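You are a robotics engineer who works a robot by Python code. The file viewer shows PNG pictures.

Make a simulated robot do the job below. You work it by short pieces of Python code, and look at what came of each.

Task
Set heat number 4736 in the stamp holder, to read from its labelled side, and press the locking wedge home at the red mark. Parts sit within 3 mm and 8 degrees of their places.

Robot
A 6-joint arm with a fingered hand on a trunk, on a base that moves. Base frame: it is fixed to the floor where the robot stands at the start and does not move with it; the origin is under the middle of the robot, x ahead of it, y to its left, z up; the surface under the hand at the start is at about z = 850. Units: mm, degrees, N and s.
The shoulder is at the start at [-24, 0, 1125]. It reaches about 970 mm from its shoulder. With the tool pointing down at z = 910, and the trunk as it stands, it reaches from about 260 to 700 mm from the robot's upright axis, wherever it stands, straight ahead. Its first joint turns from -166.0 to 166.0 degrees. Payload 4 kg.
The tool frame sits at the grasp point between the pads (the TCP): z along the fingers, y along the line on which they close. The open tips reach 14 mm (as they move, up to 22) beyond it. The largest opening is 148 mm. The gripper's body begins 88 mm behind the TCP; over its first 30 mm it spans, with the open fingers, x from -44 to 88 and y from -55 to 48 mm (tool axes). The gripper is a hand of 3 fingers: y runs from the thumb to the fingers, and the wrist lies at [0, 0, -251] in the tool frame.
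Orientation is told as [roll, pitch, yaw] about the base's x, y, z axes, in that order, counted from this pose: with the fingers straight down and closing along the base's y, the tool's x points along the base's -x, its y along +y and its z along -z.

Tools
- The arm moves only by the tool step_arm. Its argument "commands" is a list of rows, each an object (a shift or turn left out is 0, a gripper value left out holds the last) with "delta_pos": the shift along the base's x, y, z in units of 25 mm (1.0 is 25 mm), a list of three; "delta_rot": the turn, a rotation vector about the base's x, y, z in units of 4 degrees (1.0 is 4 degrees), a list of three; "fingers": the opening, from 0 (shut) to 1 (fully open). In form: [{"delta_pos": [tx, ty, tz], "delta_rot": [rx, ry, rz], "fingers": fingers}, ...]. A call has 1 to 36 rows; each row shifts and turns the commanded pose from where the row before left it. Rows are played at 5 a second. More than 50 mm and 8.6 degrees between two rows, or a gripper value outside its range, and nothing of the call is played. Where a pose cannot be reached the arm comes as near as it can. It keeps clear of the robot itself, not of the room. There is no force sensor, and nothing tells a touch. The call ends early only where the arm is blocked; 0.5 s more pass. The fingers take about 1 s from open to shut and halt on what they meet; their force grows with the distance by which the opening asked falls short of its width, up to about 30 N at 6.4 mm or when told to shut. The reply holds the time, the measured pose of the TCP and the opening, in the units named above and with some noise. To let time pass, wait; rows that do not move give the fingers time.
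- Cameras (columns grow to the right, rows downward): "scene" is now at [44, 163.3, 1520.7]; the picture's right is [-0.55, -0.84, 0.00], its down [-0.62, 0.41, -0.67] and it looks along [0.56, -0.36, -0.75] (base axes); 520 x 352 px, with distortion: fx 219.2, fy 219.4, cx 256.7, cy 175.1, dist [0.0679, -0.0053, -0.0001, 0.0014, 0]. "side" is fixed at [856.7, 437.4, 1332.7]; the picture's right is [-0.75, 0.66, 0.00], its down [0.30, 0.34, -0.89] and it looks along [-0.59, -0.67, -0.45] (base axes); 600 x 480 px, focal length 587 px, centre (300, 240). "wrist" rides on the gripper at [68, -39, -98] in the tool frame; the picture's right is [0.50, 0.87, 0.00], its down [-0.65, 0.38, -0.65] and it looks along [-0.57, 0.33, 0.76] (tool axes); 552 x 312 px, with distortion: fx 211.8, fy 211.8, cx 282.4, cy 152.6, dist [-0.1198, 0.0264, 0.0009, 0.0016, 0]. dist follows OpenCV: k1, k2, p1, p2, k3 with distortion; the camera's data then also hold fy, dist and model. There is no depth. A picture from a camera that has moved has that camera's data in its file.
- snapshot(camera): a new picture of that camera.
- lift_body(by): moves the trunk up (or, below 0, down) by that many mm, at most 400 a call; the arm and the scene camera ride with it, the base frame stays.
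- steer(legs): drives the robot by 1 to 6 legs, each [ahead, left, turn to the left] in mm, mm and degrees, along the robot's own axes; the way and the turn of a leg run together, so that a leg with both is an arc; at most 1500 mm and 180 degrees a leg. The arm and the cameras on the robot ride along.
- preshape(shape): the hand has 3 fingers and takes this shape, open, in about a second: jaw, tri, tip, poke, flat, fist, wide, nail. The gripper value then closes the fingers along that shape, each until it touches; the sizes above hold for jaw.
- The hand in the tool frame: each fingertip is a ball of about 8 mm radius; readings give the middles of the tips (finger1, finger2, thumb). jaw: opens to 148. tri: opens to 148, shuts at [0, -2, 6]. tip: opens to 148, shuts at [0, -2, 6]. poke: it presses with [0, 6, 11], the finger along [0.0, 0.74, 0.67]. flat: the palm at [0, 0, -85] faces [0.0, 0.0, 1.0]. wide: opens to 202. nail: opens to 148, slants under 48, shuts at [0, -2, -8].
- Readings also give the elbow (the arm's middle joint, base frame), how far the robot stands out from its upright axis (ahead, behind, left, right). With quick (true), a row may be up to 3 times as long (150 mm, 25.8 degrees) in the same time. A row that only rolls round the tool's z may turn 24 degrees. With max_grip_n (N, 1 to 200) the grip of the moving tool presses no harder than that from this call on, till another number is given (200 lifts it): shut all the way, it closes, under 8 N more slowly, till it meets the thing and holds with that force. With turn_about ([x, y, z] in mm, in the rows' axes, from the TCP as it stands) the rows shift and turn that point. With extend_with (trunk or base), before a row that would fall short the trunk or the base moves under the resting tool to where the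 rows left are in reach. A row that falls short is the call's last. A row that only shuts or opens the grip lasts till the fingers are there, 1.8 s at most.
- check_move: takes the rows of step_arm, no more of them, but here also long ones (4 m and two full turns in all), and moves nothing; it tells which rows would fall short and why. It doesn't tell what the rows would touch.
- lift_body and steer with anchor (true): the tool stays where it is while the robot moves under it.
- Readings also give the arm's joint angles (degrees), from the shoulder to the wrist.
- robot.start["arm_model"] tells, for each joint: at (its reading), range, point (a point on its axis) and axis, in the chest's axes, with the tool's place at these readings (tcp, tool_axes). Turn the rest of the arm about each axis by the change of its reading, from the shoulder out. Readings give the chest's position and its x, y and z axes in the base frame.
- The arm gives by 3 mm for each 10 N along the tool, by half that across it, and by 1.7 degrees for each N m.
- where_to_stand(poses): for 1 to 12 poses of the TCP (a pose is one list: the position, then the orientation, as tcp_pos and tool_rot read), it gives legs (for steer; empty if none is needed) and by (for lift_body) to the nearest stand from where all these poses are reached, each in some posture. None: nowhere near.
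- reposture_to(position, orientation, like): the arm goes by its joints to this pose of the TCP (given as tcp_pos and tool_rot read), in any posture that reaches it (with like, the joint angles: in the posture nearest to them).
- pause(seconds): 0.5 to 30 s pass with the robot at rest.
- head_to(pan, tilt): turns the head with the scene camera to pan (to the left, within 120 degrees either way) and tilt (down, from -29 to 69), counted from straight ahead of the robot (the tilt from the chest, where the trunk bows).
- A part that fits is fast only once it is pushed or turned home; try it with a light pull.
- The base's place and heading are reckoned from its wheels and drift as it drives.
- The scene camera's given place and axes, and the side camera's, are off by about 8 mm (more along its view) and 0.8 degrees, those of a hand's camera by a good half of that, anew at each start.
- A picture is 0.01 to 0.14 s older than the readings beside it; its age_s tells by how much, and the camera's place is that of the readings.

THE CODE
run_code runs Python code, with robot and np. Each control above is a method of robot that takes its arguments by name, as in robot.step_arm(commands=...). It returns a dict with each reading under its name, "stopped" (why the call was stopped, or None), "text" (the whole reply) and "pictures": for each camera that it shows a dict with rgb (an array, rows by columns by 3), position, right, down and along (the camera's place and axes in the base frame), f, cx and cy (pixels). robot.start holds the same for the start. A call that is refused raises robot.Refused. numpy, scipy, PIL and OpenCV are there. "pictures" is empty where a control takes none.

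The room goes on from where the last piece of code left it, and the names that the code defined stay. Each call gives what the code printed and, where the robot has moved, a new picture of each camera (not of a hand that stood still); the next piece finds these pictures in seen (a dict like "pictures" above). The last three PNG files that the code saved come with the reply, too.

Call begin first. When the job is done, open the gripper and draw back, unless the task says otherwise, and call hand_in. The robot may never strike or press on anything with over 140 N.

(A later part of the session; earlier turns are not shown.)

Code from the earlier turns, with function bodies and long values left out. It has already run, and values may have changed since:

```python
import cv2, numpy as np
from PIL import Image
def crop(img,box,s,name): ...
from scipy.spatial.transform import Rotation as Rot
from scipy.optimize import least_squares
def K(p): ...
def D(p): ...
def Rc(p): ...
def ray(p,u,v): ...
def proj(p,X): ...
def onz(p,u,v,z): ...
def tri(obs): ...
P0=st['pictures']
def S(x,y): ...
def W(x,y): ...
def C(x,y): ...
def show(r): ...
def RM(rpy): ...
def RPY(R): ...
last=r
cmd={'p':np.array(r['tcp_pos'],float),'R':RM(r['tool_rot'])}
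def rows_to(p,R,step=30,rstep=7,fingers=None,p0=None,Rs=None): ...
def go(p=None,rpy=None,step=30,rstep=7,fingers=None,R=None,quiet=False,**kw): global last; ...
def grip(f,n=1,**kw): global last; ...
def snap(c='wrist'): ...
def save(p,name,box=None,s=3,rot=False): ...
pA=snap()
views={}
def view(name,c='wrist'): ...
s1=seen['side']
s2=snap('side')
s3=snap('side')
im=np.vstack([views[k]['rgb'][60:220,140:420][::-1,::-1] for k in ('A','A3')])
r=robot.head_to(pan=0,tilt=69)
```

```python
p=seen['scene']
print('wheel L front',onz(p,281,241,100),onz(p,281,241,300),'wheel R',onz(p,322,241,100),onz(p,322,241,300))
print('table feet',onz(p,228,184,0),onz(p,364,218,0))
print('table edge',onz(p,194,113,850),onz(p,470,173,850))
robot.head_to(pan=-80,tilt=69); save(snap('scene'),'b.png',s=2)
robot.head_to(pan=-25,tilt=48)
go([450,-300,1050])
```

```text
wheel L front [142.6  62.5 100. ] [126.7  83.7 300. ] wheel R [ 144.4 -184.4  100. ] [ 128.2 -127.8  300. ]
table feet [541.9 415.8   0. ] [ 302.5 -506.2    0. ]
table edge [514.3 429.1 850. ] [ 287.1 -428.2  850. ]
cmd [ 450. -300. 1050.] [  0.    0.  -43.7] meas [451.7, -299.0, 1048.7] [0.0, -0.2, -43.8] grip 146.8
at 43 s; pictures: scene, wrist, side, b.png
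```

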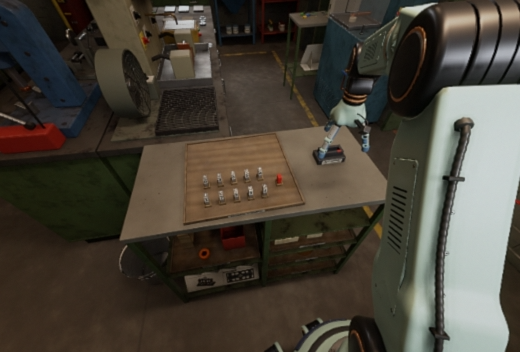

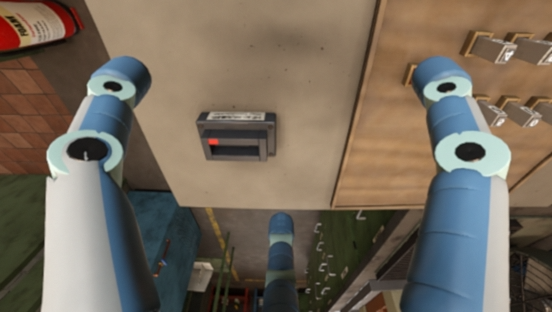

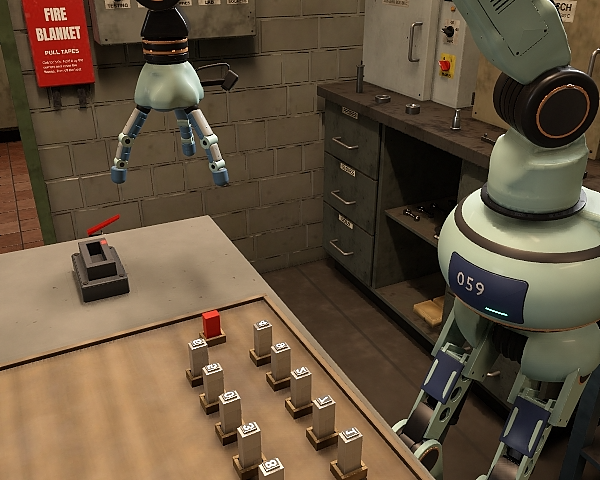

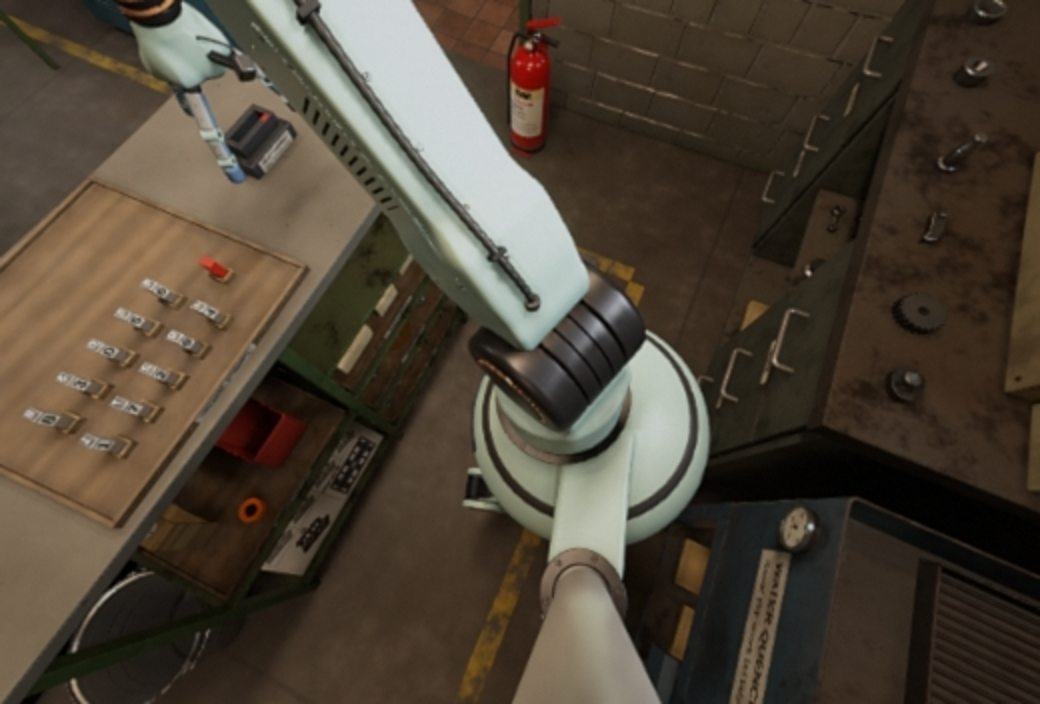

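```python
r=robot.steer(legs=[[35,-150,0]]); print(r['text']); last=r
cmd['p']=np.array(r['tcp_pos'],float); cmd['R']=RM(r['tool_rot'])
robot.head_to(pan=-10,tilt=52)
```

```text
clock: 45.6
tcp_pos: [485.3, -450.9, 1049.1]
tool_rot: [0.0, -0.1, -43.8]
grip_width: 146.8
shape: tip
fingertips: [[70.8, 41.2, 5.4], [-71.7, 41.0, 6.0], [-0.5, -82.1, 5.9]]
joint angles: [33.7, 26.4, 0.0, 83.7, 4.6, 63.5, -81.7]
elbow: [218.2, -264.8, 1419.1]
trunk travel left (down, up): [-275.0, 42.0]
robot x, y, heading: [34.9, -151.2, 0.1]
stands out: [541.0, 278.0, 357.0, 371.0]
chest position: [-20.3, -151.3, 1129.9]
chest axes: [[0.9912, -0.0003, -0.1323], [0.0003, 1.0, 0.0003], [0.1323, -0.0003, 0.9912]]
head pan, tilt: [-25.0, 48.0]
at 47 s; pictures: scene, wrist, side
```

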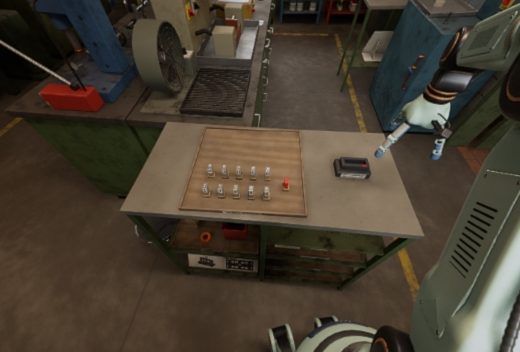

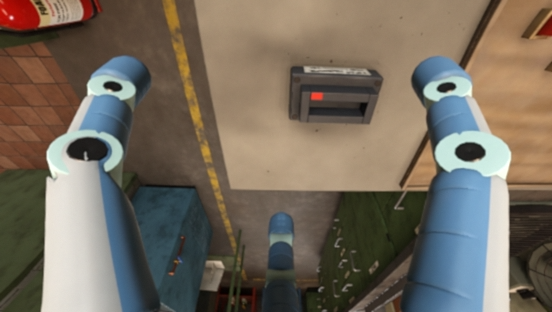

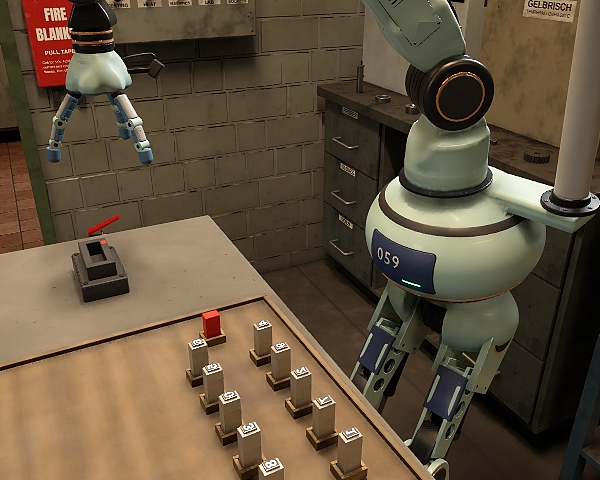

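```python
def view(name,c='wrist'):
    global last
    last=robot.pause(seconds=0.5)
    p=robot.snapshot(camera=c)['pictures'][c]
    p['tcp']=np.array(last['tcp_pos'],float); p['rpy']=np.array(last['tool_rot'],float); p['tips']=last['fingertips']
    views[name]=p; return p
Hc=np.array([560,-402.])
def look(name,c,yaw,z,back):
    a=np.radians(yaw+30); go([c[0]-back*np.cos(a),c[1]-back*np.sin(a),z],[0,0,yaw]); return view(name)
look('h1',Hc,-43.7,1020,90)
look('h2',Hc,-43.7,950,20)
look('h3',Hc,-43.7,950,-30)
look('h4',Hc,10,950,10)
look('h5',Hc,-100,950,10)
look('h6',Hc,-160,950,10)
look('h7',Hc,-160,1010,50)
look('h8',Hc,-100,1010,0)
def sheet(keys,name,box=(150,20,420,230),s=2,cols=4,rot=False):
    ims=[Image.fromarray(views[k]['rgb']).crop(box) for k in keys]; w,h=ims[0].size
    out=Image.new('RGB',(w*s*cols,h*s*((len(ims)+cols-1)//cols)))
    for i,im in enumerate(ims):
        im=im.resize((w*s,h*s),Image.BICUBIC)
        if rot: im=im.rotate(180)
        out.paste(im,((i%cols)*w*s,(i//cols)*h*s))
    out.save(name)
sheet(['h%d'%i for i in range(1,9)],'a.png',cols=3)
```

```text
cmd [ 472.6 -380.7 1020. ] [  0.    0.  -43.7] meas [473.2, -380.7, 1020.1] [-0.1, -0.2, -43.8] grip 146.8
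cmd [ 540.6 -397.3  950. ] [  0.    0.  -43.7] meas [540.4, -397.1, 948.7] [-0.1, 0.0, -43.8] grip 146.8
cmd [ 589.1 -409.1  950. ] [  0.    0.  -43.7] meas [588.5, -408.8, 950.2] [-0.1, 0.0, -43.8] grip 146.8
cmd [ 552.3 -408.4  950. ] [ 0.  0. 10.] meas [553.3, -407.3, 951.2] [0.2, 0.0, 10.0] grip 146.8
cmd [ 556.6 -392.6  950. ] [   0.    0. -100.] meas [557.2, -391.6, 948.9] [0.2, 0.0, -99.9] grip 146.8
cmd [ 566.4 -394.3  950. ] [   0.    0. -160.] meas [566.3, -392.9, 949.5] [-0.1, -0.2, -160.2] grip 146.8
cmd [ 592.1 -363.7 1010. ] [   0.    0. -160.] meas [592.5, -362.8, 1010.1] [0.0, -0.2, -160.1] grip 146.8
cmd [ 560. -402. 1010.] [   0.    0. -100.] meas [559.9, -402.2, 1008.6] [0.0, 0.1, -99.9] grip 146.8
at 65 s; pictures: scene, wrist, side, a.png
```

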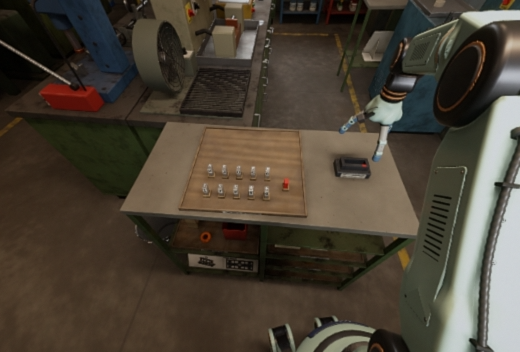

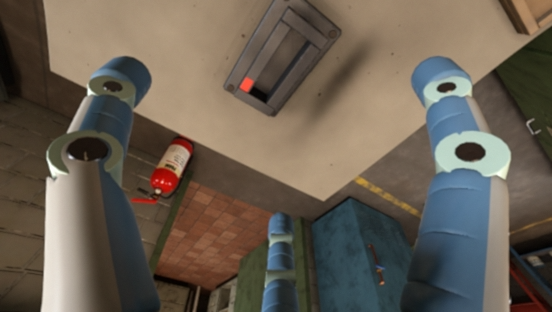

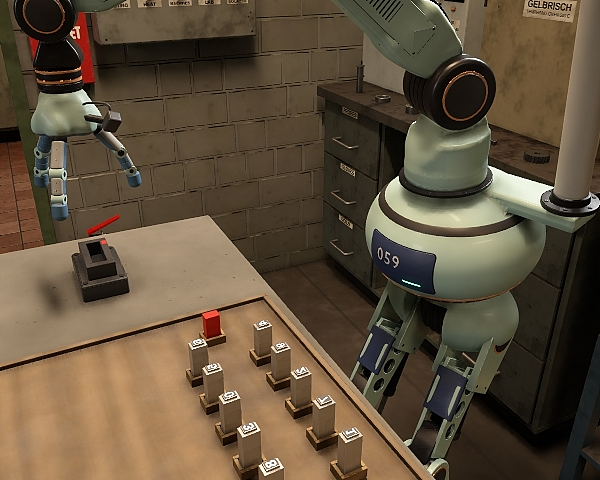

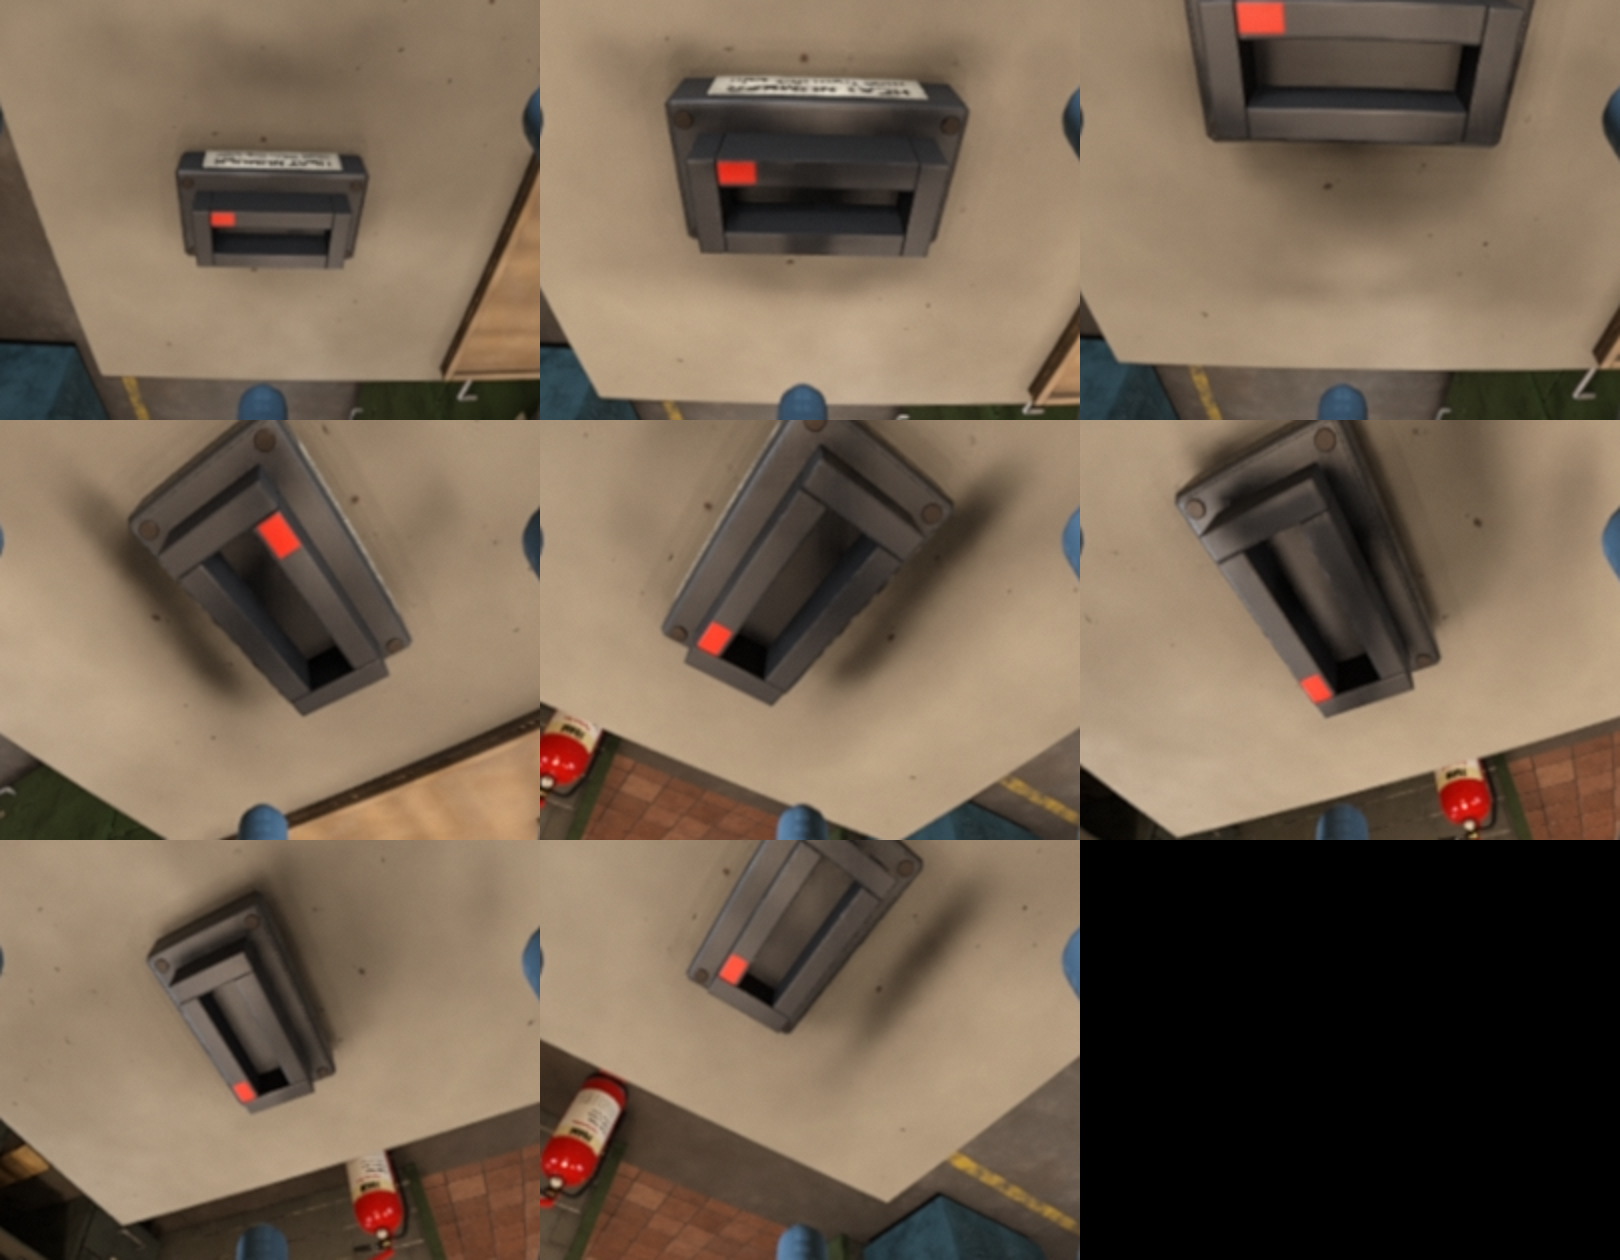

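```python
def sp(i,x,y):
    c=(i-1)%3; r_=(i-1)//3
    return np.array([150+(x-540*c+.5)/2-.5, 20+(y-420*r_+.5)/2-.5])
man={'d1':{1:(263,139),2:(804,58),4:(354,499),5:(707,506),8:(726,871)},
'd2':{3:(1327,186),4:(156,617),5:(891,637),6:(1477,522),7:(361,971),8:(878,989)},
'd3':{1:(342,291),2:(928,305),3:(1485,243),4:(213,737),5:(1020,560),8:(1024,908)},
'd4':{2:(679,360),3:(1205,314),5:(912,777),8:(903,1129)},
'd5':{2:(729,49),4:(327,446),5:(669,558),1:(215,135)},
'bFR':{1:(188,184),2:(684,120),4:(264,440),5:(678,632),8:(701,975)},
'bFL':{1:(355,186),2:(951,125),4:(393,645),6:(1195,508),7:(162,966)},
'bBL':{5:(932,513),6:(1325,439),7:(251,920),8:(905,867)},
'bBR':{4:(149,529),6:(1424,661),7:(321,1072)}}
def dark(p,uv):
    g=p['rgb'].astype(float).mean(2); g2=cv2.GaussianBlur(g,(0,0),3)-cv2.GaussianBlur(g,(0,0),0.7)
    u,v=np.round(uv).astype(int); w=g2[v-2:v+3,u-2:u+3]; j,i=np.unravel_index(w.argmax(),w.shape); u+=i-2; v+=j-2
    w=np.clip(g2[v-2:v+3,u-2:u+3]-0.3*g2[v,u],0,None); yy,xx=np.mgrid[-2:3,-2:3]
    return np.array([u+(w*xx).sum()/w.sum(),v+(w*yy).sum()/w.sum()])
def redc(p,box=(150,10,420,200)):
    g=p['rgb'].astype(float); s=g[...,0]-(g[...,1]+g[...,2])/2; m=np.zeros_like(s); m[box[1]:box[3],box[0]:box[2]]=1
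    n,lab,stt,cen=cv2.connectedComponentsWithStats(((s*m>130)&(g[...,0]>225)).astype(np.uint8))
    k=1+np.argmin(cen[1:,1]); mm=cv2.dilate((lab==k).astype(np.uint8),np.ones((5,5)))
    w=np.clip((s-30)/130,0,1)*mm; yy,xx=np.mgrid[:s.shape[0],:s.shape[1]]
    return np.array([(w*xx).sum()/w.sum(),(w*yy).sum()/w.sum()])
obs=[]
for k,dd in man.items():
    for i,xy in dd.items():
        uv=sp(i,*xy); p=views['h%d'%i]
        if k[0]=='d': uv=dark(p,uv)
        obs.append((k,'h%d'%i,uv))
for i in range(1,9): obs.append(('red','h%d'%i,redc(views['h%d'%i])))
# nominal mount
ms=[];Rs=[]
for i in range(1,9):
    p=views['h%d'%i]; Rt=RM(p['rpy']); ms.append(Rt.T@(p['position']-p['tcp'])); Rs.append(Rc(p)@Rt)
print(np.array(ms))
mount={'t':np.zeros(3),'r':np.zeros(3)}
def cor(p,t=None,rv=None):
    t=mount['t'] if t is None else t; rv=mount['r'] if rv is None else rv
    R=Rc(p); q=dict(p); q['position']=p['position']+R.T@t; R2=Rot.from_rotvec(rv,degrees=True).as_matrix()@R
    q['right'],q['down'],q['along']=R2; return q
def BA(obs):
    names=sorted({o[0] for o in obs}); X0=np.array([tri([(views[v],*uv) for k,v,uv in obs if k==n])[0] for n in names])
    def f(x):
        cs={v:cor(views[v],x[:3],x[3:6]) for v in {o[1] for o in obs}}; X=x[6:].reshape(-1,3)
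        return np.concatenate([proj(cs[v],X[names.index(k)])[0]-uv for k,v,uv in obs]+[x[:3]/10,x[3:6]/1.5])
    x0=np.r_[np.zeros(6),X0.ravel()]; print('rms0',np.sqrt(np.mean(f(x0)**2)))
    s=least_squares(f,x0,loss='soft_l1',f_scale=0.7); print('rms',np.sqrt(np.mean(s.fun**2)))
    cov=np.linalg.inv(s.jac.T@s.jac)*np.mean(s.fun**2)
    print('mount',np.round(s.x[:6],2).tolist(),'sd',np.round(np.sqrt(np.diag(cov))[:6],2).tolist())
    return s,dict(zip(names,s.x[6:].reshape(-1,3)))
s,pts=BA(obs)
for k,v in pts.items(): print(k,v)
res=s.fun[:-6].reshape(-1,2)
for i in range(1,9): print(i,np.round(np.mean([r_ for o,r_ in zip(obs,res) if o[1]=='h%d'%i],0),2).tolist())
mount['t']=s.x[:3];mount['r']=s.x[3:6]
```

```text
[[ 67.9 -39.4 -98.3]
 [ 67.8 -40.4 -99.2]
 [ 68.1 -39.8 -98.7]
 [ 68.9 -40.2 -97. ]
 [ 67.1 -40.1 -98.4]
 [ 68.6 -37.5 -97.7]
 [ 67.  -38.7 -99.3]
 [ 67.9 -39.4 -98.9]]
rms0 2.5332134225745735
rms 2.8123466888644346
mount [0.38, 2.57, 2.04, 0.3, -0.41, 0.36] sd [2.73, 19.98, 22.88, 0.89, 0.81, 1.19]
bBL [ 593.5 -353.2  890.8]
bBR [ 567.2 -452.5  892.5]
bFL [ 542.1 -339.6  892.2]
bFR [ 515.9 -438.9  892.7]
d1 [ 512.7 -390.9  862.3]
d2 [ 619.6 -424.7  862.4]
d3 [ 671.8 -349.6  866.1]
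d4 [ 694.5 -529.2  861.8]
d5 [ 501.9 -420.   862.4]
red [ 531.7 -419.7  915.3]
1 [0.96, 1.46]
2 [0.32, -0.3]
3 [-0.23, -0.49]
4 [0.05, -0.77]
5 [3.56, 0.14]
6 [-0.63, 0.43]
7 [0.2, -1.52]
8 [-0.44, 0.35]
at 65 s; pictures: none, as the robot has not moved
```

```python
for o,r_ in zip(obs,res):
    if np.abs(r_).max()>1.8: print(o,r_)
def lookt(name,tgt,yaw,tilt_axis,ang,dist):
    R=Rot.from_rotvec(np.array(tilt_axis,float)/np.linalg.norm(tilt_axis)*ang,degrees=True).as_matrix()@RM([0,0,yaw])
    al=R@np.array([-0.57,0.33,0.76]); cam=np.array(tgt)-al*dist; p=cam-R@np.array([68,-39,-98.])
    tips=[p+R@np.array(t) for t in ([71,41,6],[-71,41,6],[0,-82,6])]
    print(name,p,'lowest tip',min(t[2] for t in tips))
    assert min(t[2] for t in tips)>950
    go(p,R=R); v=view(name); v['cmd']=(p,R)
T=[555,-397,900]
lv=np.array([0.237,0.971,0]); dv=np.array([0.971,-0.237,0])
lookt('t1',T,-43.7,lv,28,205)
lookt('t2',T,-43.7,dv,22,250)
lookt('t3',T,-43.7,dv,-22,250)
lookt('t4',T,-43.7,lv,-12,280)
go([540,-390,1000],[0,0,-43.7])
sheet(['t1','t2','t3','t4'],'a.png',cols=2,s=3,box=(150,50,420,250))
```

```text
('d3', 'h1', array([318.4, 162.1])) [7.7 8.4]
('d3', 'h5', array([387.8,  88.2])) [24.8 -1.9]
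('d3', 'h8', array([391.9,  53.5])) [-2.   1.3]
('d5', 'h4', array([311.,  32.])) [ 0.8 -6.9]
('bFL', 'h7', array([230.8,  82.8])) [-0.1 -2.1]
('red', 'h2', array([246.2, 107.1])) [ 2.1 -1.3]
t1 [ 532.7 -392.   977.6] lowest tip 933.8320269388076
Traceback (most recent call last):
  File "code12", line 13, in <module>
    lookt('t1',T,-43.7,lv,28,205)
    ~~~~~^^^^^^^^^^^^^^^^^^^^^^^^
  File "code12", line 9, in lookt
    assert min(t[2] for t in tips)>950
           ^^^^^^^^^^^^^^^^^^^^^^^^^^^
AssertionError
at 65 s; pictures: none, as the robot has not moved
```

```python
lookt('t1',T,-43.7,lv,28,230)
lookt('t2',T,-43.7,dv,22,260)
lookt('t3',T,-43.7,dv,-22,260)
lookt('t4',T,-43.7,lv,-12,290)
go([540,-390,1000],[0,0,-43.7])
sheet(['t1','t2','t3','t4'],'a.png',cols=2,s=3,box=(150,50,420,250))
```

```text
t1 [ 527.2 -390.7 1002.1] lowest tip 958.338282191632
cmd [ 527.2 -390.7 1002.1] [-14.9  24.  -46.9] meas [528.1, -389.8, 1002.0] [-14.8, 24.0, -46.9] grip 146.8
t2 [ 455.8 -411.6  992.2] lowest tip 960.0065761420062
cmd [ 455.8 -411.6  992.2] [ 19.3  10.8 -41.9] meas [455.8, -410.7, 991.9] [19.2, 10.7, -41.8] grip 146.8
t3 [ 473.5 -339.1  992.5] lowest tip 960.3601926134644
cmd [ 473.5 -339.1  992.5] [-19.3 -10.8 -41.9] meas [475.2, -337.0, 992.0] [-19.5, -10.8, -41.8] grip 146.8
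t4 [ 423.2 -365.3  996.3] lowest tip 981.9164983437472
cmd [ 423.2 -365.3  996.3] [  6.1 -10.4 -44.3] meas [424.4, -363.3, 995.9] [5.8, -10.4, -44.1] grip 146.8
cmd [ 540. -390. 1000.] [  0.    0.  -43.7] meas [540.2, -389.3, 999.4] [-0.2, -0.2, -43.6] grip 146.8
at 75 s; pictures: scene, wrist, side, a.png
```

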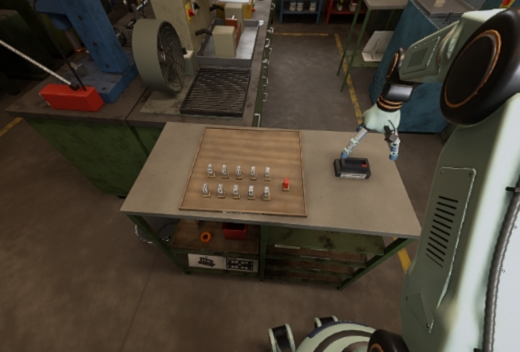

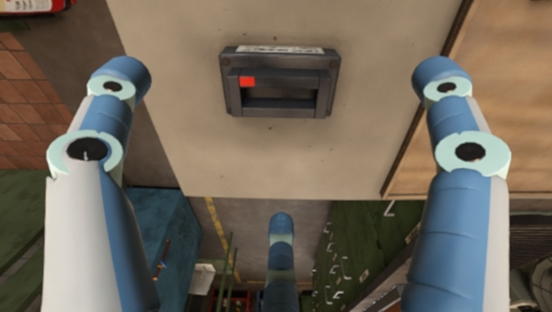

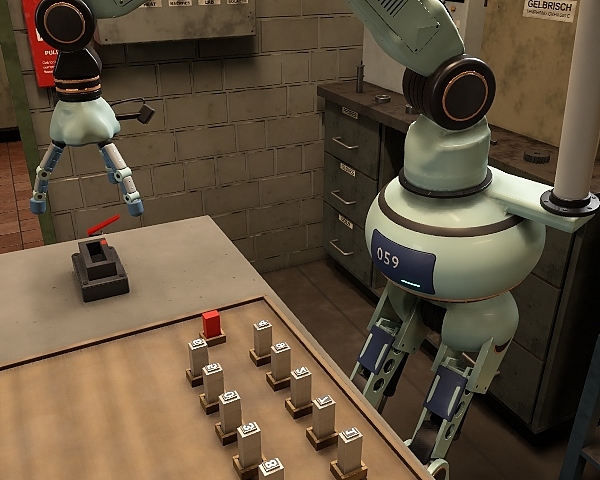

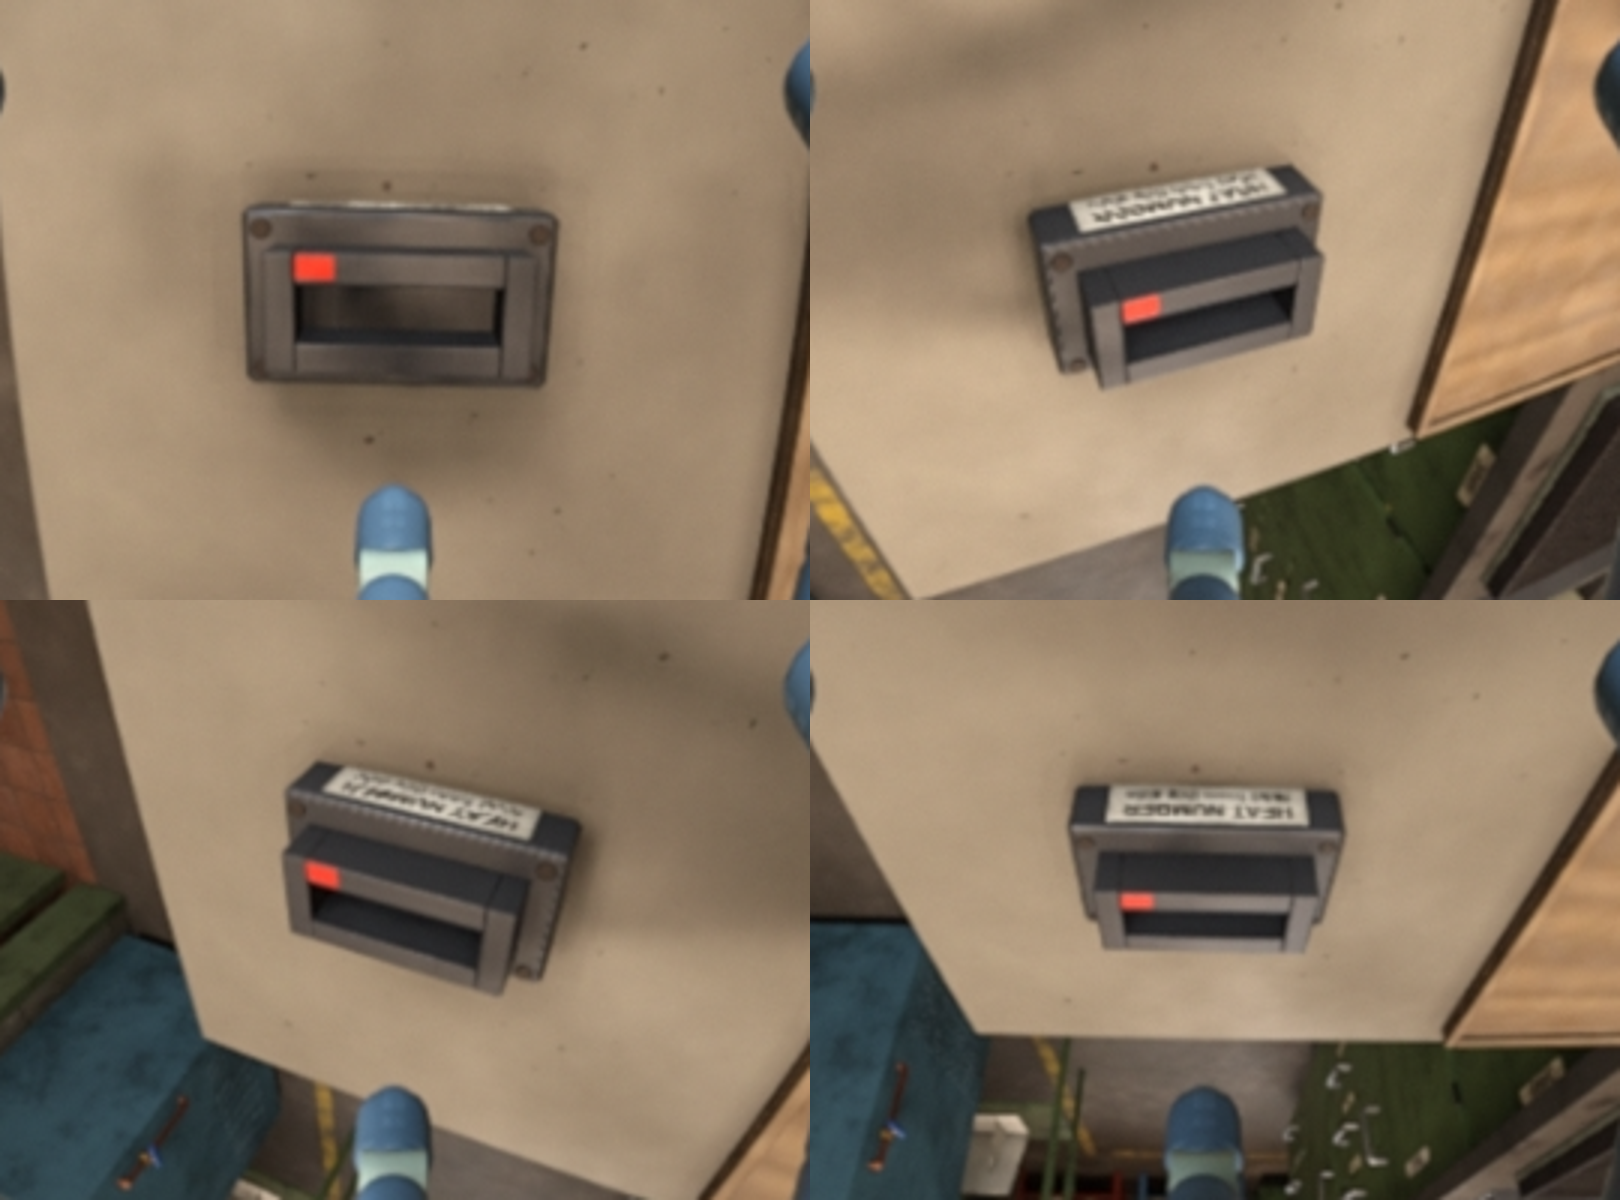

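```python
def sp2(i,x,y):
    c=(i-1)%2; r_=(i-1)//2
    return np.array([150+(x-810*c+.5)/3-.5, 50+(y-600*r_+.5)/3-.5])
man2={'d1':{1:(387,186),2:(1154,167),3:(430,765),4:(1195,768)},'d2':{1:(369,440)},'d3':{1:(557,511),3:(561,1048)},'d4':{2:(1024,516),3:(288,1024),4:(1067,1000)},
'd5':{1:(311,176),2:(1078,172),3:(361,742),4:(1124,760)},'d6':{1:(583,46),2:(1339,6),3:(663,657),4:(1404,656)},'d7':{1:(661,90),2:(1402,39),3:(753,723),4:(1476,695)},
'bFR':{1:(260,228),2:(1062,261),3:(298,808),4:(1086,843)},'bFL':{1:(540,234),2:(1310,211),3:(546,871),4:(1326,847)},'bBL':{3:(524,971)},'bBR':{2:(1076,364)}}
obs=[o for o in obs if (o[0],o[1]) not in [('d3','h1'),('d3','h5'),('d5','h4')]]
for k,dd in man2.items():
    for i,xy in dd.items():
        uv=sp2(i,*xy); p=views['t%d'%i]
        if k[0]=='d': uv=dark(p,uv)
        obs.append((k,'t%d'%i,uv))
for i in range(1,5): obs.append(('red','t%d'%i,redc(views['t%d'%i])))
mount={'t':np.zeros(3),'r':np.zeros(3)}
s,pts=BA(obs)
for k,v in pts.items(): print(k,v)
res=s.fun[:-6].reshape(-1,2)
for v in sorted({o[1] for o in obs}): print(v,np.round(np.mean([r_ for o,r_ in zip(obs,res) if o[1]==v],0),2).tolist())
# alternative: camera from TCP reading + fixed mount
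Rm=Rot.from_matrix(np.array(Rs)).mean().as_matrix(); tm=np.array([68,-39.3,-98.3])
orig=dict(views)
def fromtcp(p):
    q=dict(p); Rt=RM(p['rpy']); q['position']=p['tcp']+Rt@tm; q['right'],q['down'],q['along']=Rm@Rt.T; return q
for v in {o[1] for o in obs}: views[v]=fromtcp(orig[v])
s2,pts2=BA(obs)
res=s2.fun[:-6].reshape(-1,2)
for v in sorted({o[1] for o in obs}): print(v,np.round(np.mean([r_ for o,r_ in zip(obs,res) if o[1]==v],0),2).tolist())
for k,v in pts2.items(): print(k,v)
views.update(orig)
```

```text
rms0 1.065236641997381
rms 0.6765582968961621
mount [1.42, -3.42, 6.52, 0.3, 0.03, -0.12] sd [0.58, 0.84, 0.95, 0.17, 0.14, 0.2]
bBL [ 594.5 -352.5  880.7]
bBR [ 566.7 -453.6  882.2]
bFL [ 542.4 -338.3  881.7]
bFR [ 514.6 -439.   882. ]
d1 [ 512.  -390.2  851.1]
d2 [ 620.1 -425.7  851.6]
d3 [ 678.  -348.1  851.5]
d4 [ 694.6 -532.   851.6]
d5 [ 500.  -420.   851.1]
d6 [ 475.3 -298.3  850.6]
d7 [ 499.6 -269.8  850.7]
red [ 530.7 -419.5  905.4]
h1 [0.29, -0.76]
h2 [0.61, -0.93]
h3 [-0.28, -0.11]
h4 [0.06, -0.12]
h5 [0.42, 0.16]
h6 [-0.76, 0.42]
h7 [0.49, -1.66]
h8 [-0.23, 0.5]
t1 [1.25, 0.5]
t2 [-0.01, -0.31]
t3 [-0.7, 0.5]
t4 [-0.7, 0.02]
rms0 1.19159335694852
rms 0.3703253171017461
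mount [1.37, -4.16, 8.67, 0.08, -0.09, -0.13] sd [0.27, 0.41, 0.45, 0.08, 0.07, 0.1]
h1 [0.47, -0.04]
h2 [0.32, 0.03]
h3 [0.19, 0.11]
h4 [-0.0, -0.31]
h5 [-0.31, -0.02]
h6 [0.01, -0.09]
h7 [-0.38, -0.12]
h8 [0.09, 0.34]
t1 [-0.04, 0.4]
t2 [0.22, 0.4]
t3 [-0.34, -0.36]
t4 [0.04, -0.37]
bBL [ 594.1 -351.5  881.5]
bBR [ 566.5 -451.8  881.6]
bFL [ 542.1 -337.5  881.7]
bFR [ 515.2 -437.4  881. ]
d1 [ 512.3 -388.9  850.8]
d2 [ 619.4 -424.   851.4]
d3 [ 676.4 -347.1  851. ]
d4 [ 693.5 -529.4  850.1]
d5 [ 500.8 -418.4  850. ]
d6 [ 476.1 -298.   851.1]
d7 [ 500.2 -269.6  851.2]
red [ 531.1 -418.1  904.8]
at 75 s; pictures: none, as the robot has not moved
```

```python
mount['t']=s2.x[:3];mount['r']=s2.x[3:6]
def cam(p): 
    if isinstance(p,str): p=views[p]
    return cor(fromtcp(p))
b=pts2
Hc3=(b['bBL']+b['bBR']+b['bFL']+b['bFR'])/4
lvec=(b['bBL']-b['bBR']+b['bFL']-b['bFR']); Hyaw=np.degrees(np.arctan2(-lvec[0],lvec[1])); print(Hc3,Hyaw)
def axes(yaw):
    a=np.radians(yaw); return np.array([np.sin(a),-np.cos(a),0]),np.array([np.cos(a),np.sin(a),0])  # right, back
from PIL import ImageDraw
def rect(c,o,e1,e2,w,h,sc=8,grid=10,gain=1.0):
    # picture of plane: columns along e1, rows against e2, centre o
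    xs=(np.arange(int(w*sc))+.5)/sc-w/2; ys=h/2-(np.arange(int(h*sc))+.5)/sc
    X=np.array(o)[None,None]+xs[None,:,None]*np.array(e1)+ys[:,None,None]*np.array(e2)
    Y=(X.reshape(-1,3)-c['position'])@Rc(c).T; x=Y[:,0]/Y[:,2];y=Y[:,1]/Y[:,2]; k1,k2,p1,p2,k3=D(c); r2=x*x+y*y; f=1+k1*r2+k2*r2*r2
    xd=x*f+2*p1*x*y+p2*(r2+2*x*x); yd=y*f+p1*(r2+2*y*y)+2*p2*x*y; Km=K(c)
    u=(xd*Km[0,0]+Km[0,2]).reshape(X.shape[:2]).astype(np.float32); v=(yd*Km[1,1]+Km[1,2]).reshape(X.shape[:2]).astype(np.float32)
    a=cv2.remap(c['rgb'],u,v,cv2.INTER_CUBIC)
    if gain!=1: a=np.clip(a.astype(float)*gain,0,255).astype(np.uint8)
    if not grid: return a
    im=Image.fromarray(a); d=ImageDraw.Draw(im)
    for gx in np.arange(-(w/2//grid)*grid,w/2,grid):
        for gy in np.arange(-(h/2//grid)*grid,h/2,grid):
            px=(gx+w/2)*sc;py=(h/2-gy)*sc; col=(255,255,0) if gx==0 or gy==0 else (0,255,255)
            d.line([px-2,py,px+2,py],fill=col);d.line([px,py-2,px,py+2],fill=col)
    return np.array(im)
def tile(ims,cols,name):
    h,w=ims[0].shape[:2]; out=np.zeros((h*((len(ims)+cols-1)//cols),w*cols,3),np.uint8)
    for i,a in enumerate(ims): out[(i//cols)*h:(i//cols+1)*h,(i%cols)*w:(i%cols+1)*w]=a
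    Image.fromarray(out).save(name)
er,eb=axes(Hyaw); ez=np.array([0,0,1.])
Ho=np.array([Hc3[0],Hc3[1],904.6])
tile([rect(cam(k),Ho,er,eb,110,60,sc=7,gain=1.8) for k in ('h2','h3','h4','h5','h6','t1')],2,'a.png')
```

```text
[ 554.5 -394.5  881.5] -15.228808253448127
at 75 s; pictures: a.png
```

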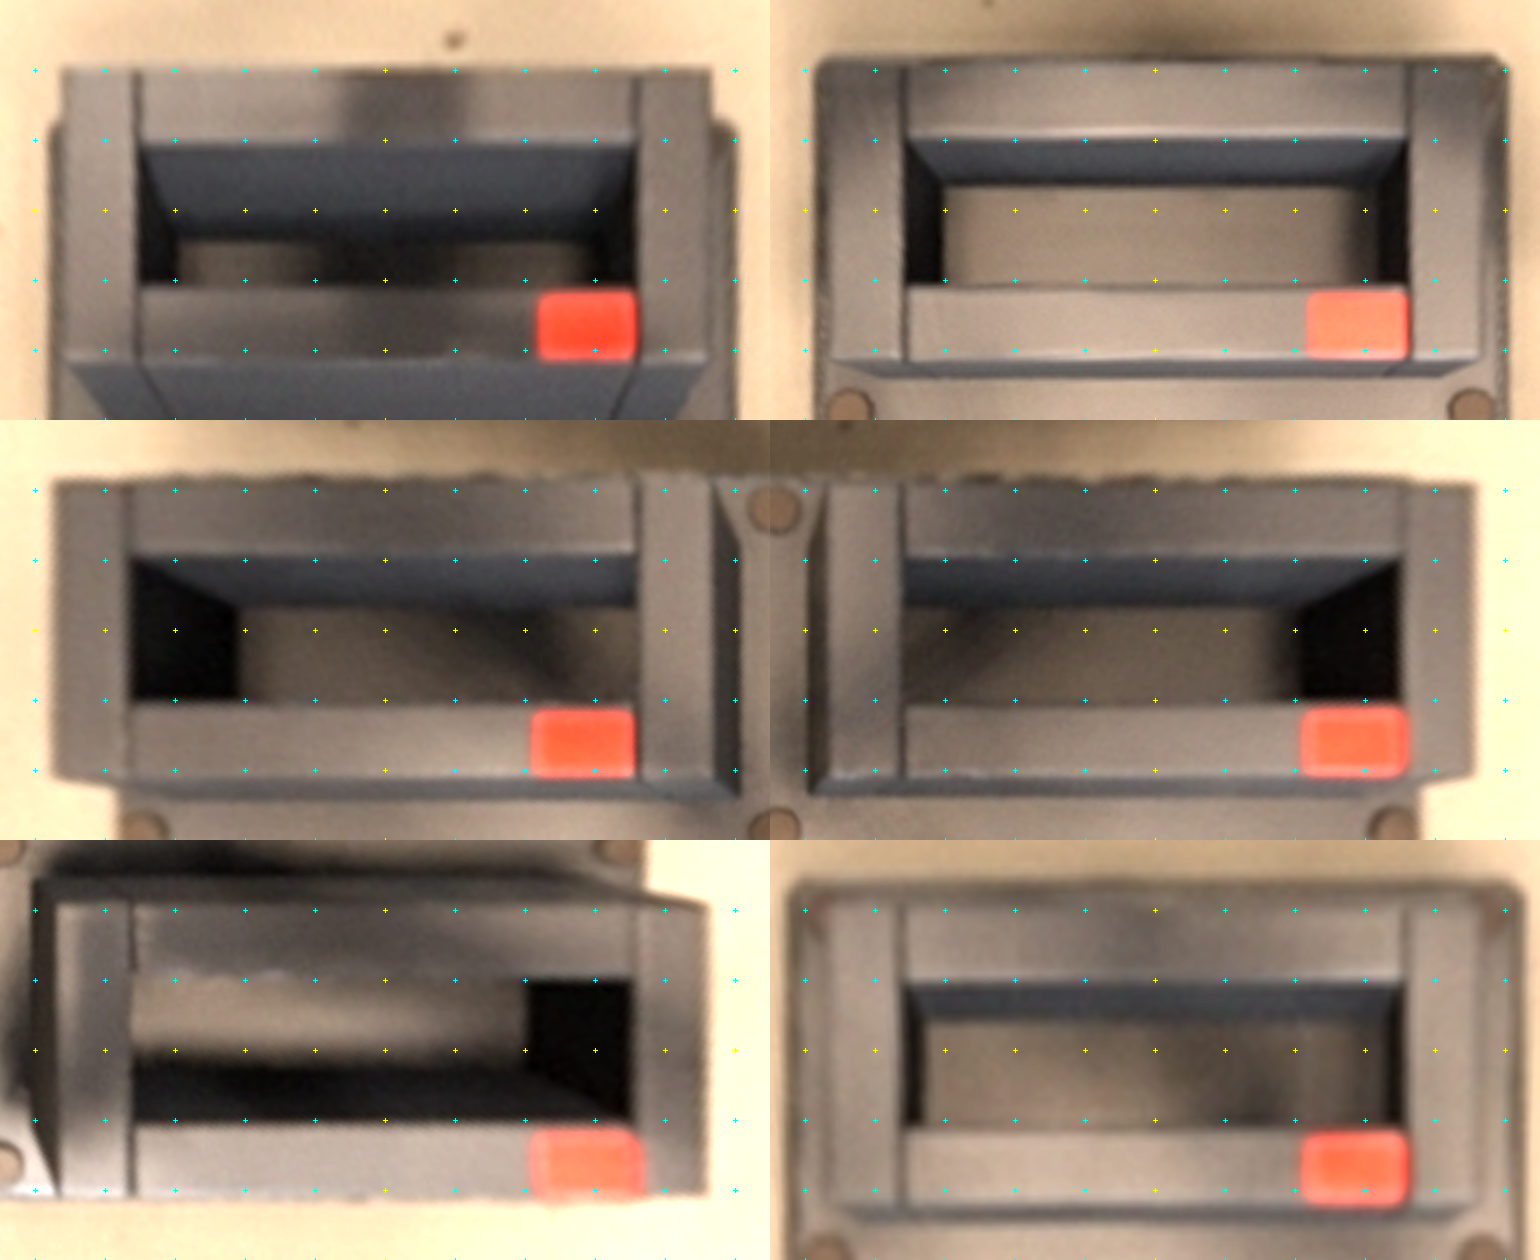

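```python
Hyaw=-15.2; Ho=Ho-0.2*eb
go([500,-200,1000],[0,0,-45])
look('s1',[517,-131],-45,960,10)
look('s2',[495,-30],-45,960,10)
look('s3',[526,97],-45,960,10)
look('s4',[608,76],-45,960,10)
look('s5',[578,-50],-45,960,10)
look('s6',[545,-60],-45,1000,60)
sheet(['s1','s2','s3','s4','s5','s6'],'a.png',cols=2,s=3,box=(150,60,420,220),rot=True)
```

```text
cmd [ 500. -200. 1000.] [  0.   0. -45.] meas [499.5, -199.5, 999.4] [-0.1, -0.4, -44.8] grip 146.8
cmd [ 507.3 -128.4  960. ] [  0.   0. -45.] meas [508.6, -126.5, 958.2] [-0.2, -0.4, -44.8] grip 146.8
cmd [485.3 -27.4 960. ] [  0.   0. -45.] meas [485.1, -26.3, 958.7] [-0.1, -0.4, -44.8] grip 146.8
cmd [516.3  99.6 960. ] [  0.   0. -45.] meas [517.1, 100.6, 958.9] [-0.2, -0.3, -44.8] grip 146.8
cmd [598.3  78.6 960. ] [  0.   0. -45.] meas [600.1, 78.6, 959.5] [-0.1, -0.1, -44.7] grip 146.8
cmd [568.3 -47.4 960. ] [  0.   0. -45.] meas [569.1, -47.6, 958.3] [0.1, -0.2, -44.8] grip 146.8
cmd [ 487.   -44.5 1000. ] [  0.   0. -45.] meas [488.0, -44.5, 999.1] [0.1, -0.3, -44.8] grip 146.8
at 87 s; pictures: scene, wrist, side, a.png
```

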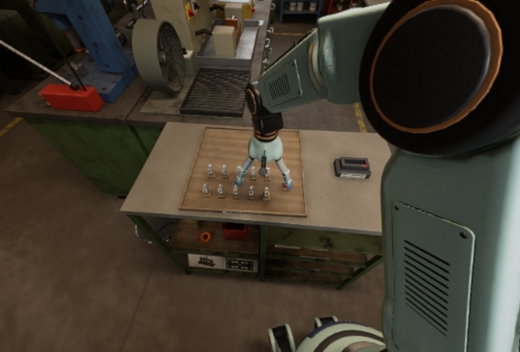

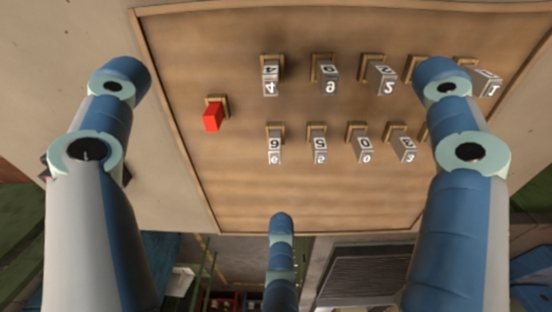

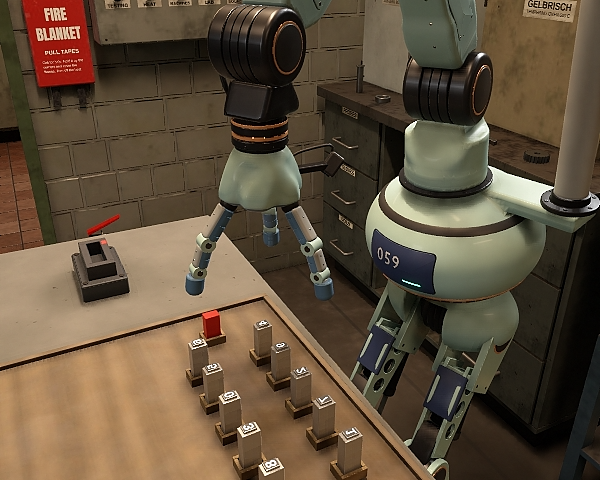

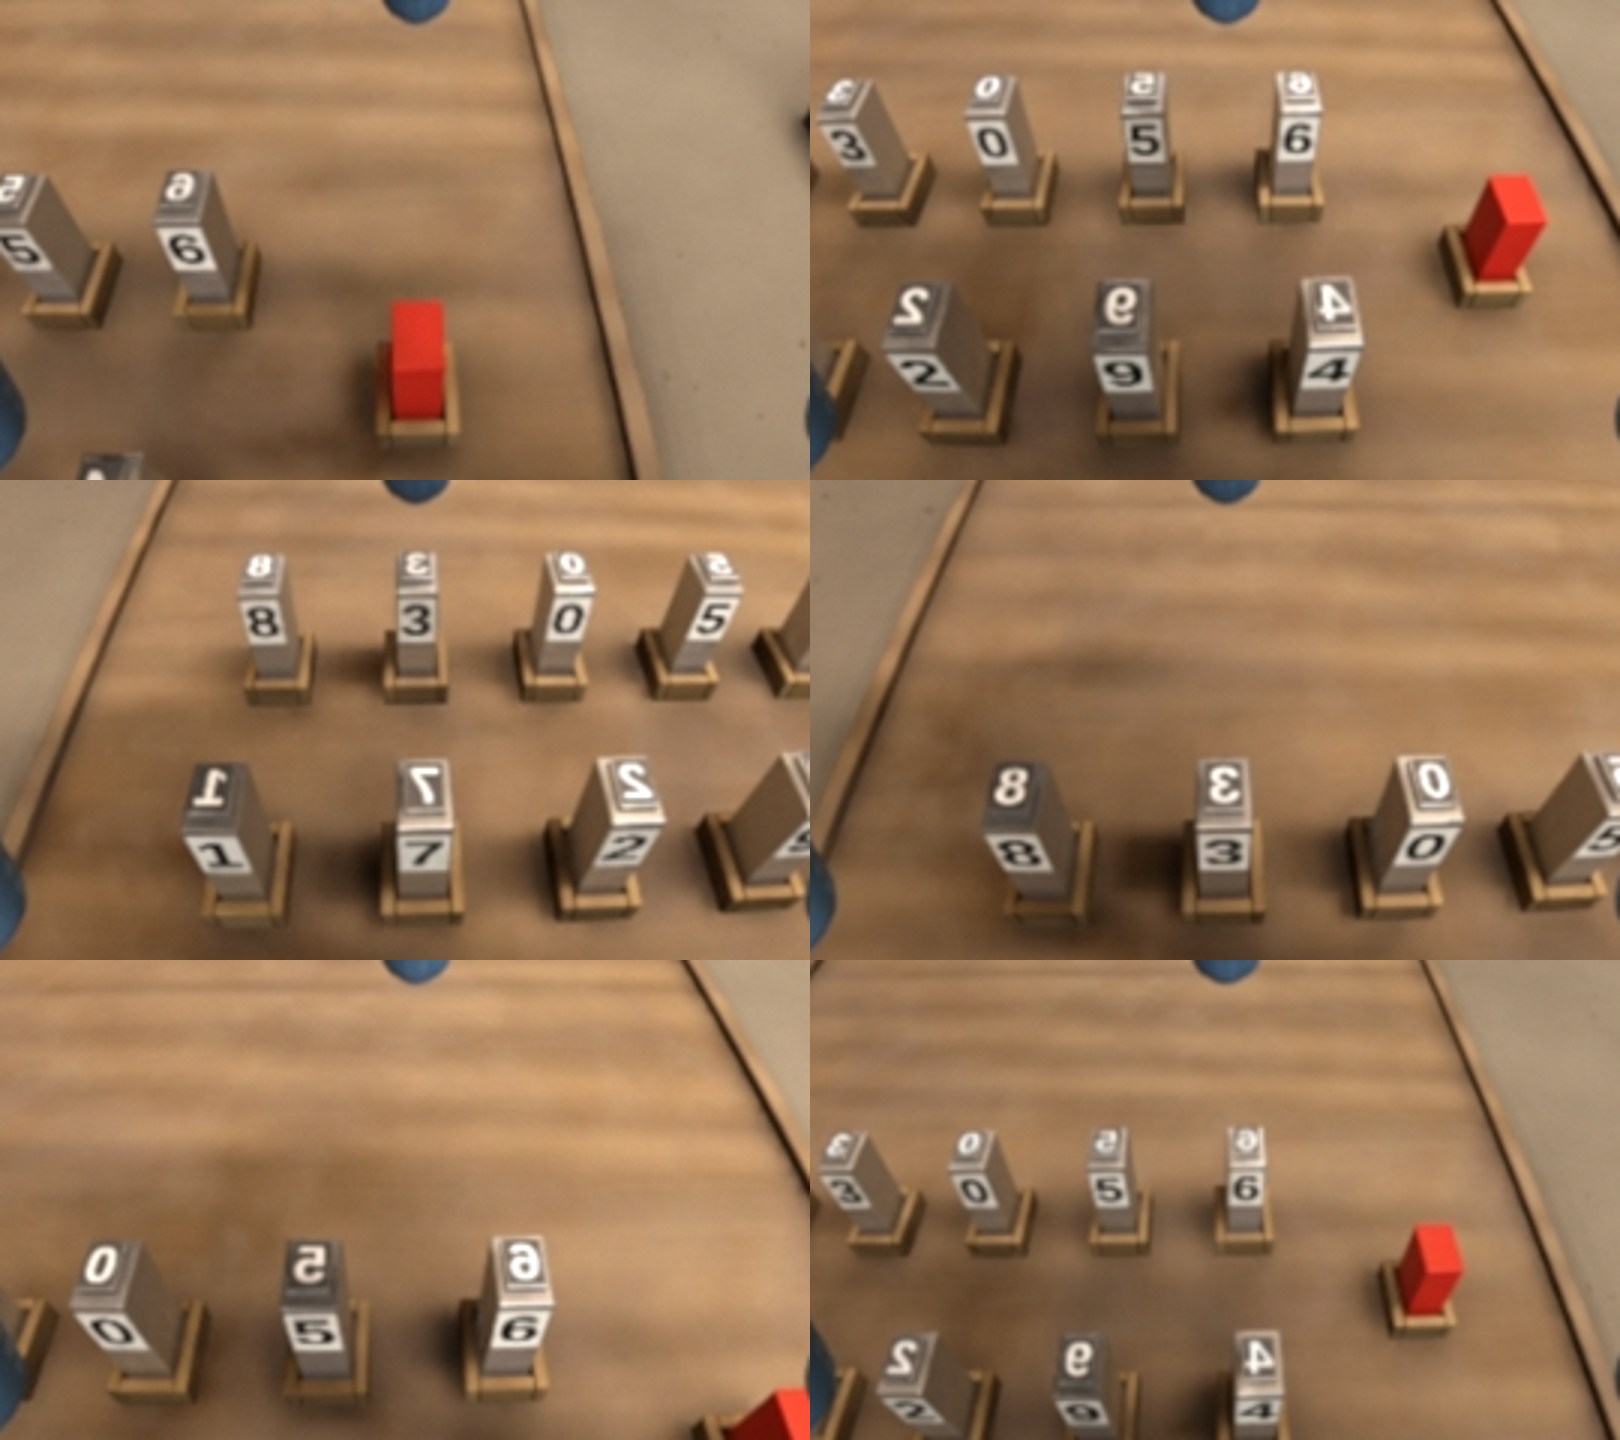

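```python
look('L',[425,5],-45,965,50)
save(views['L'],'b.png',box=(130,80,430,230),s=5,rot=True)
go([450,0,970])
look('u4',[489,-55],-135,960,15)
look('uw',[517,-131],-135,960,15)
look('u6',[571,-75],-135,960,15)
look('u3',[608,76],-135,960,15)
look('u7',[526,97],-135,960,15)
sheet(['u4','uw','u6','u3','u7'],'a.png',cols=2,s=3,box=(150,40,420,200),rot=True)
```

```text
cmd [376.7  17.9 965. ] [  0.   0. -45.] meas [377.9, 19.0, 963.2] [0.0, -0.4, -44.8] grip 146.8
cmd [450.   0. 970.] [  0.   0. -45.] meas [450.7, 0.8, 969.2] [0.0, -0.1, -44.8] grip 146.8
cmd [492.9 -40.5 960. ] [   0.    0. -135.] meas [494.1, -39.6, 957.7] [-0.3, -0.1, -135.2] grip 146.8
cmd [ 520.9 -116.5  960. ] [   0.    0. -135.] meas [520.8, -116.0, 959.2] [-0.4, 0.0, -135.0] grip 146.8
cmd [574.9 -60.5 960. ] [   0.    0. -135.] meas [574.7, -58.2, 958.3] [-0.1, -0.2, -135.0] grip 146.8
cmd [611.9  90.5 960. ] [   0.    0. -135.] meas [612.0, 90.9, 959.9] [-0.1, -0.2, -135.1] grip 146.8
cmd [529.9 111.5 960. ] [   0.    0. -135.] meas [530.7, 112.7, 957.6] [-0.1, 0.0, -135.0] grip 146.8
at 100 s; pictures: scene, wrist, side, b.png, a.png
```

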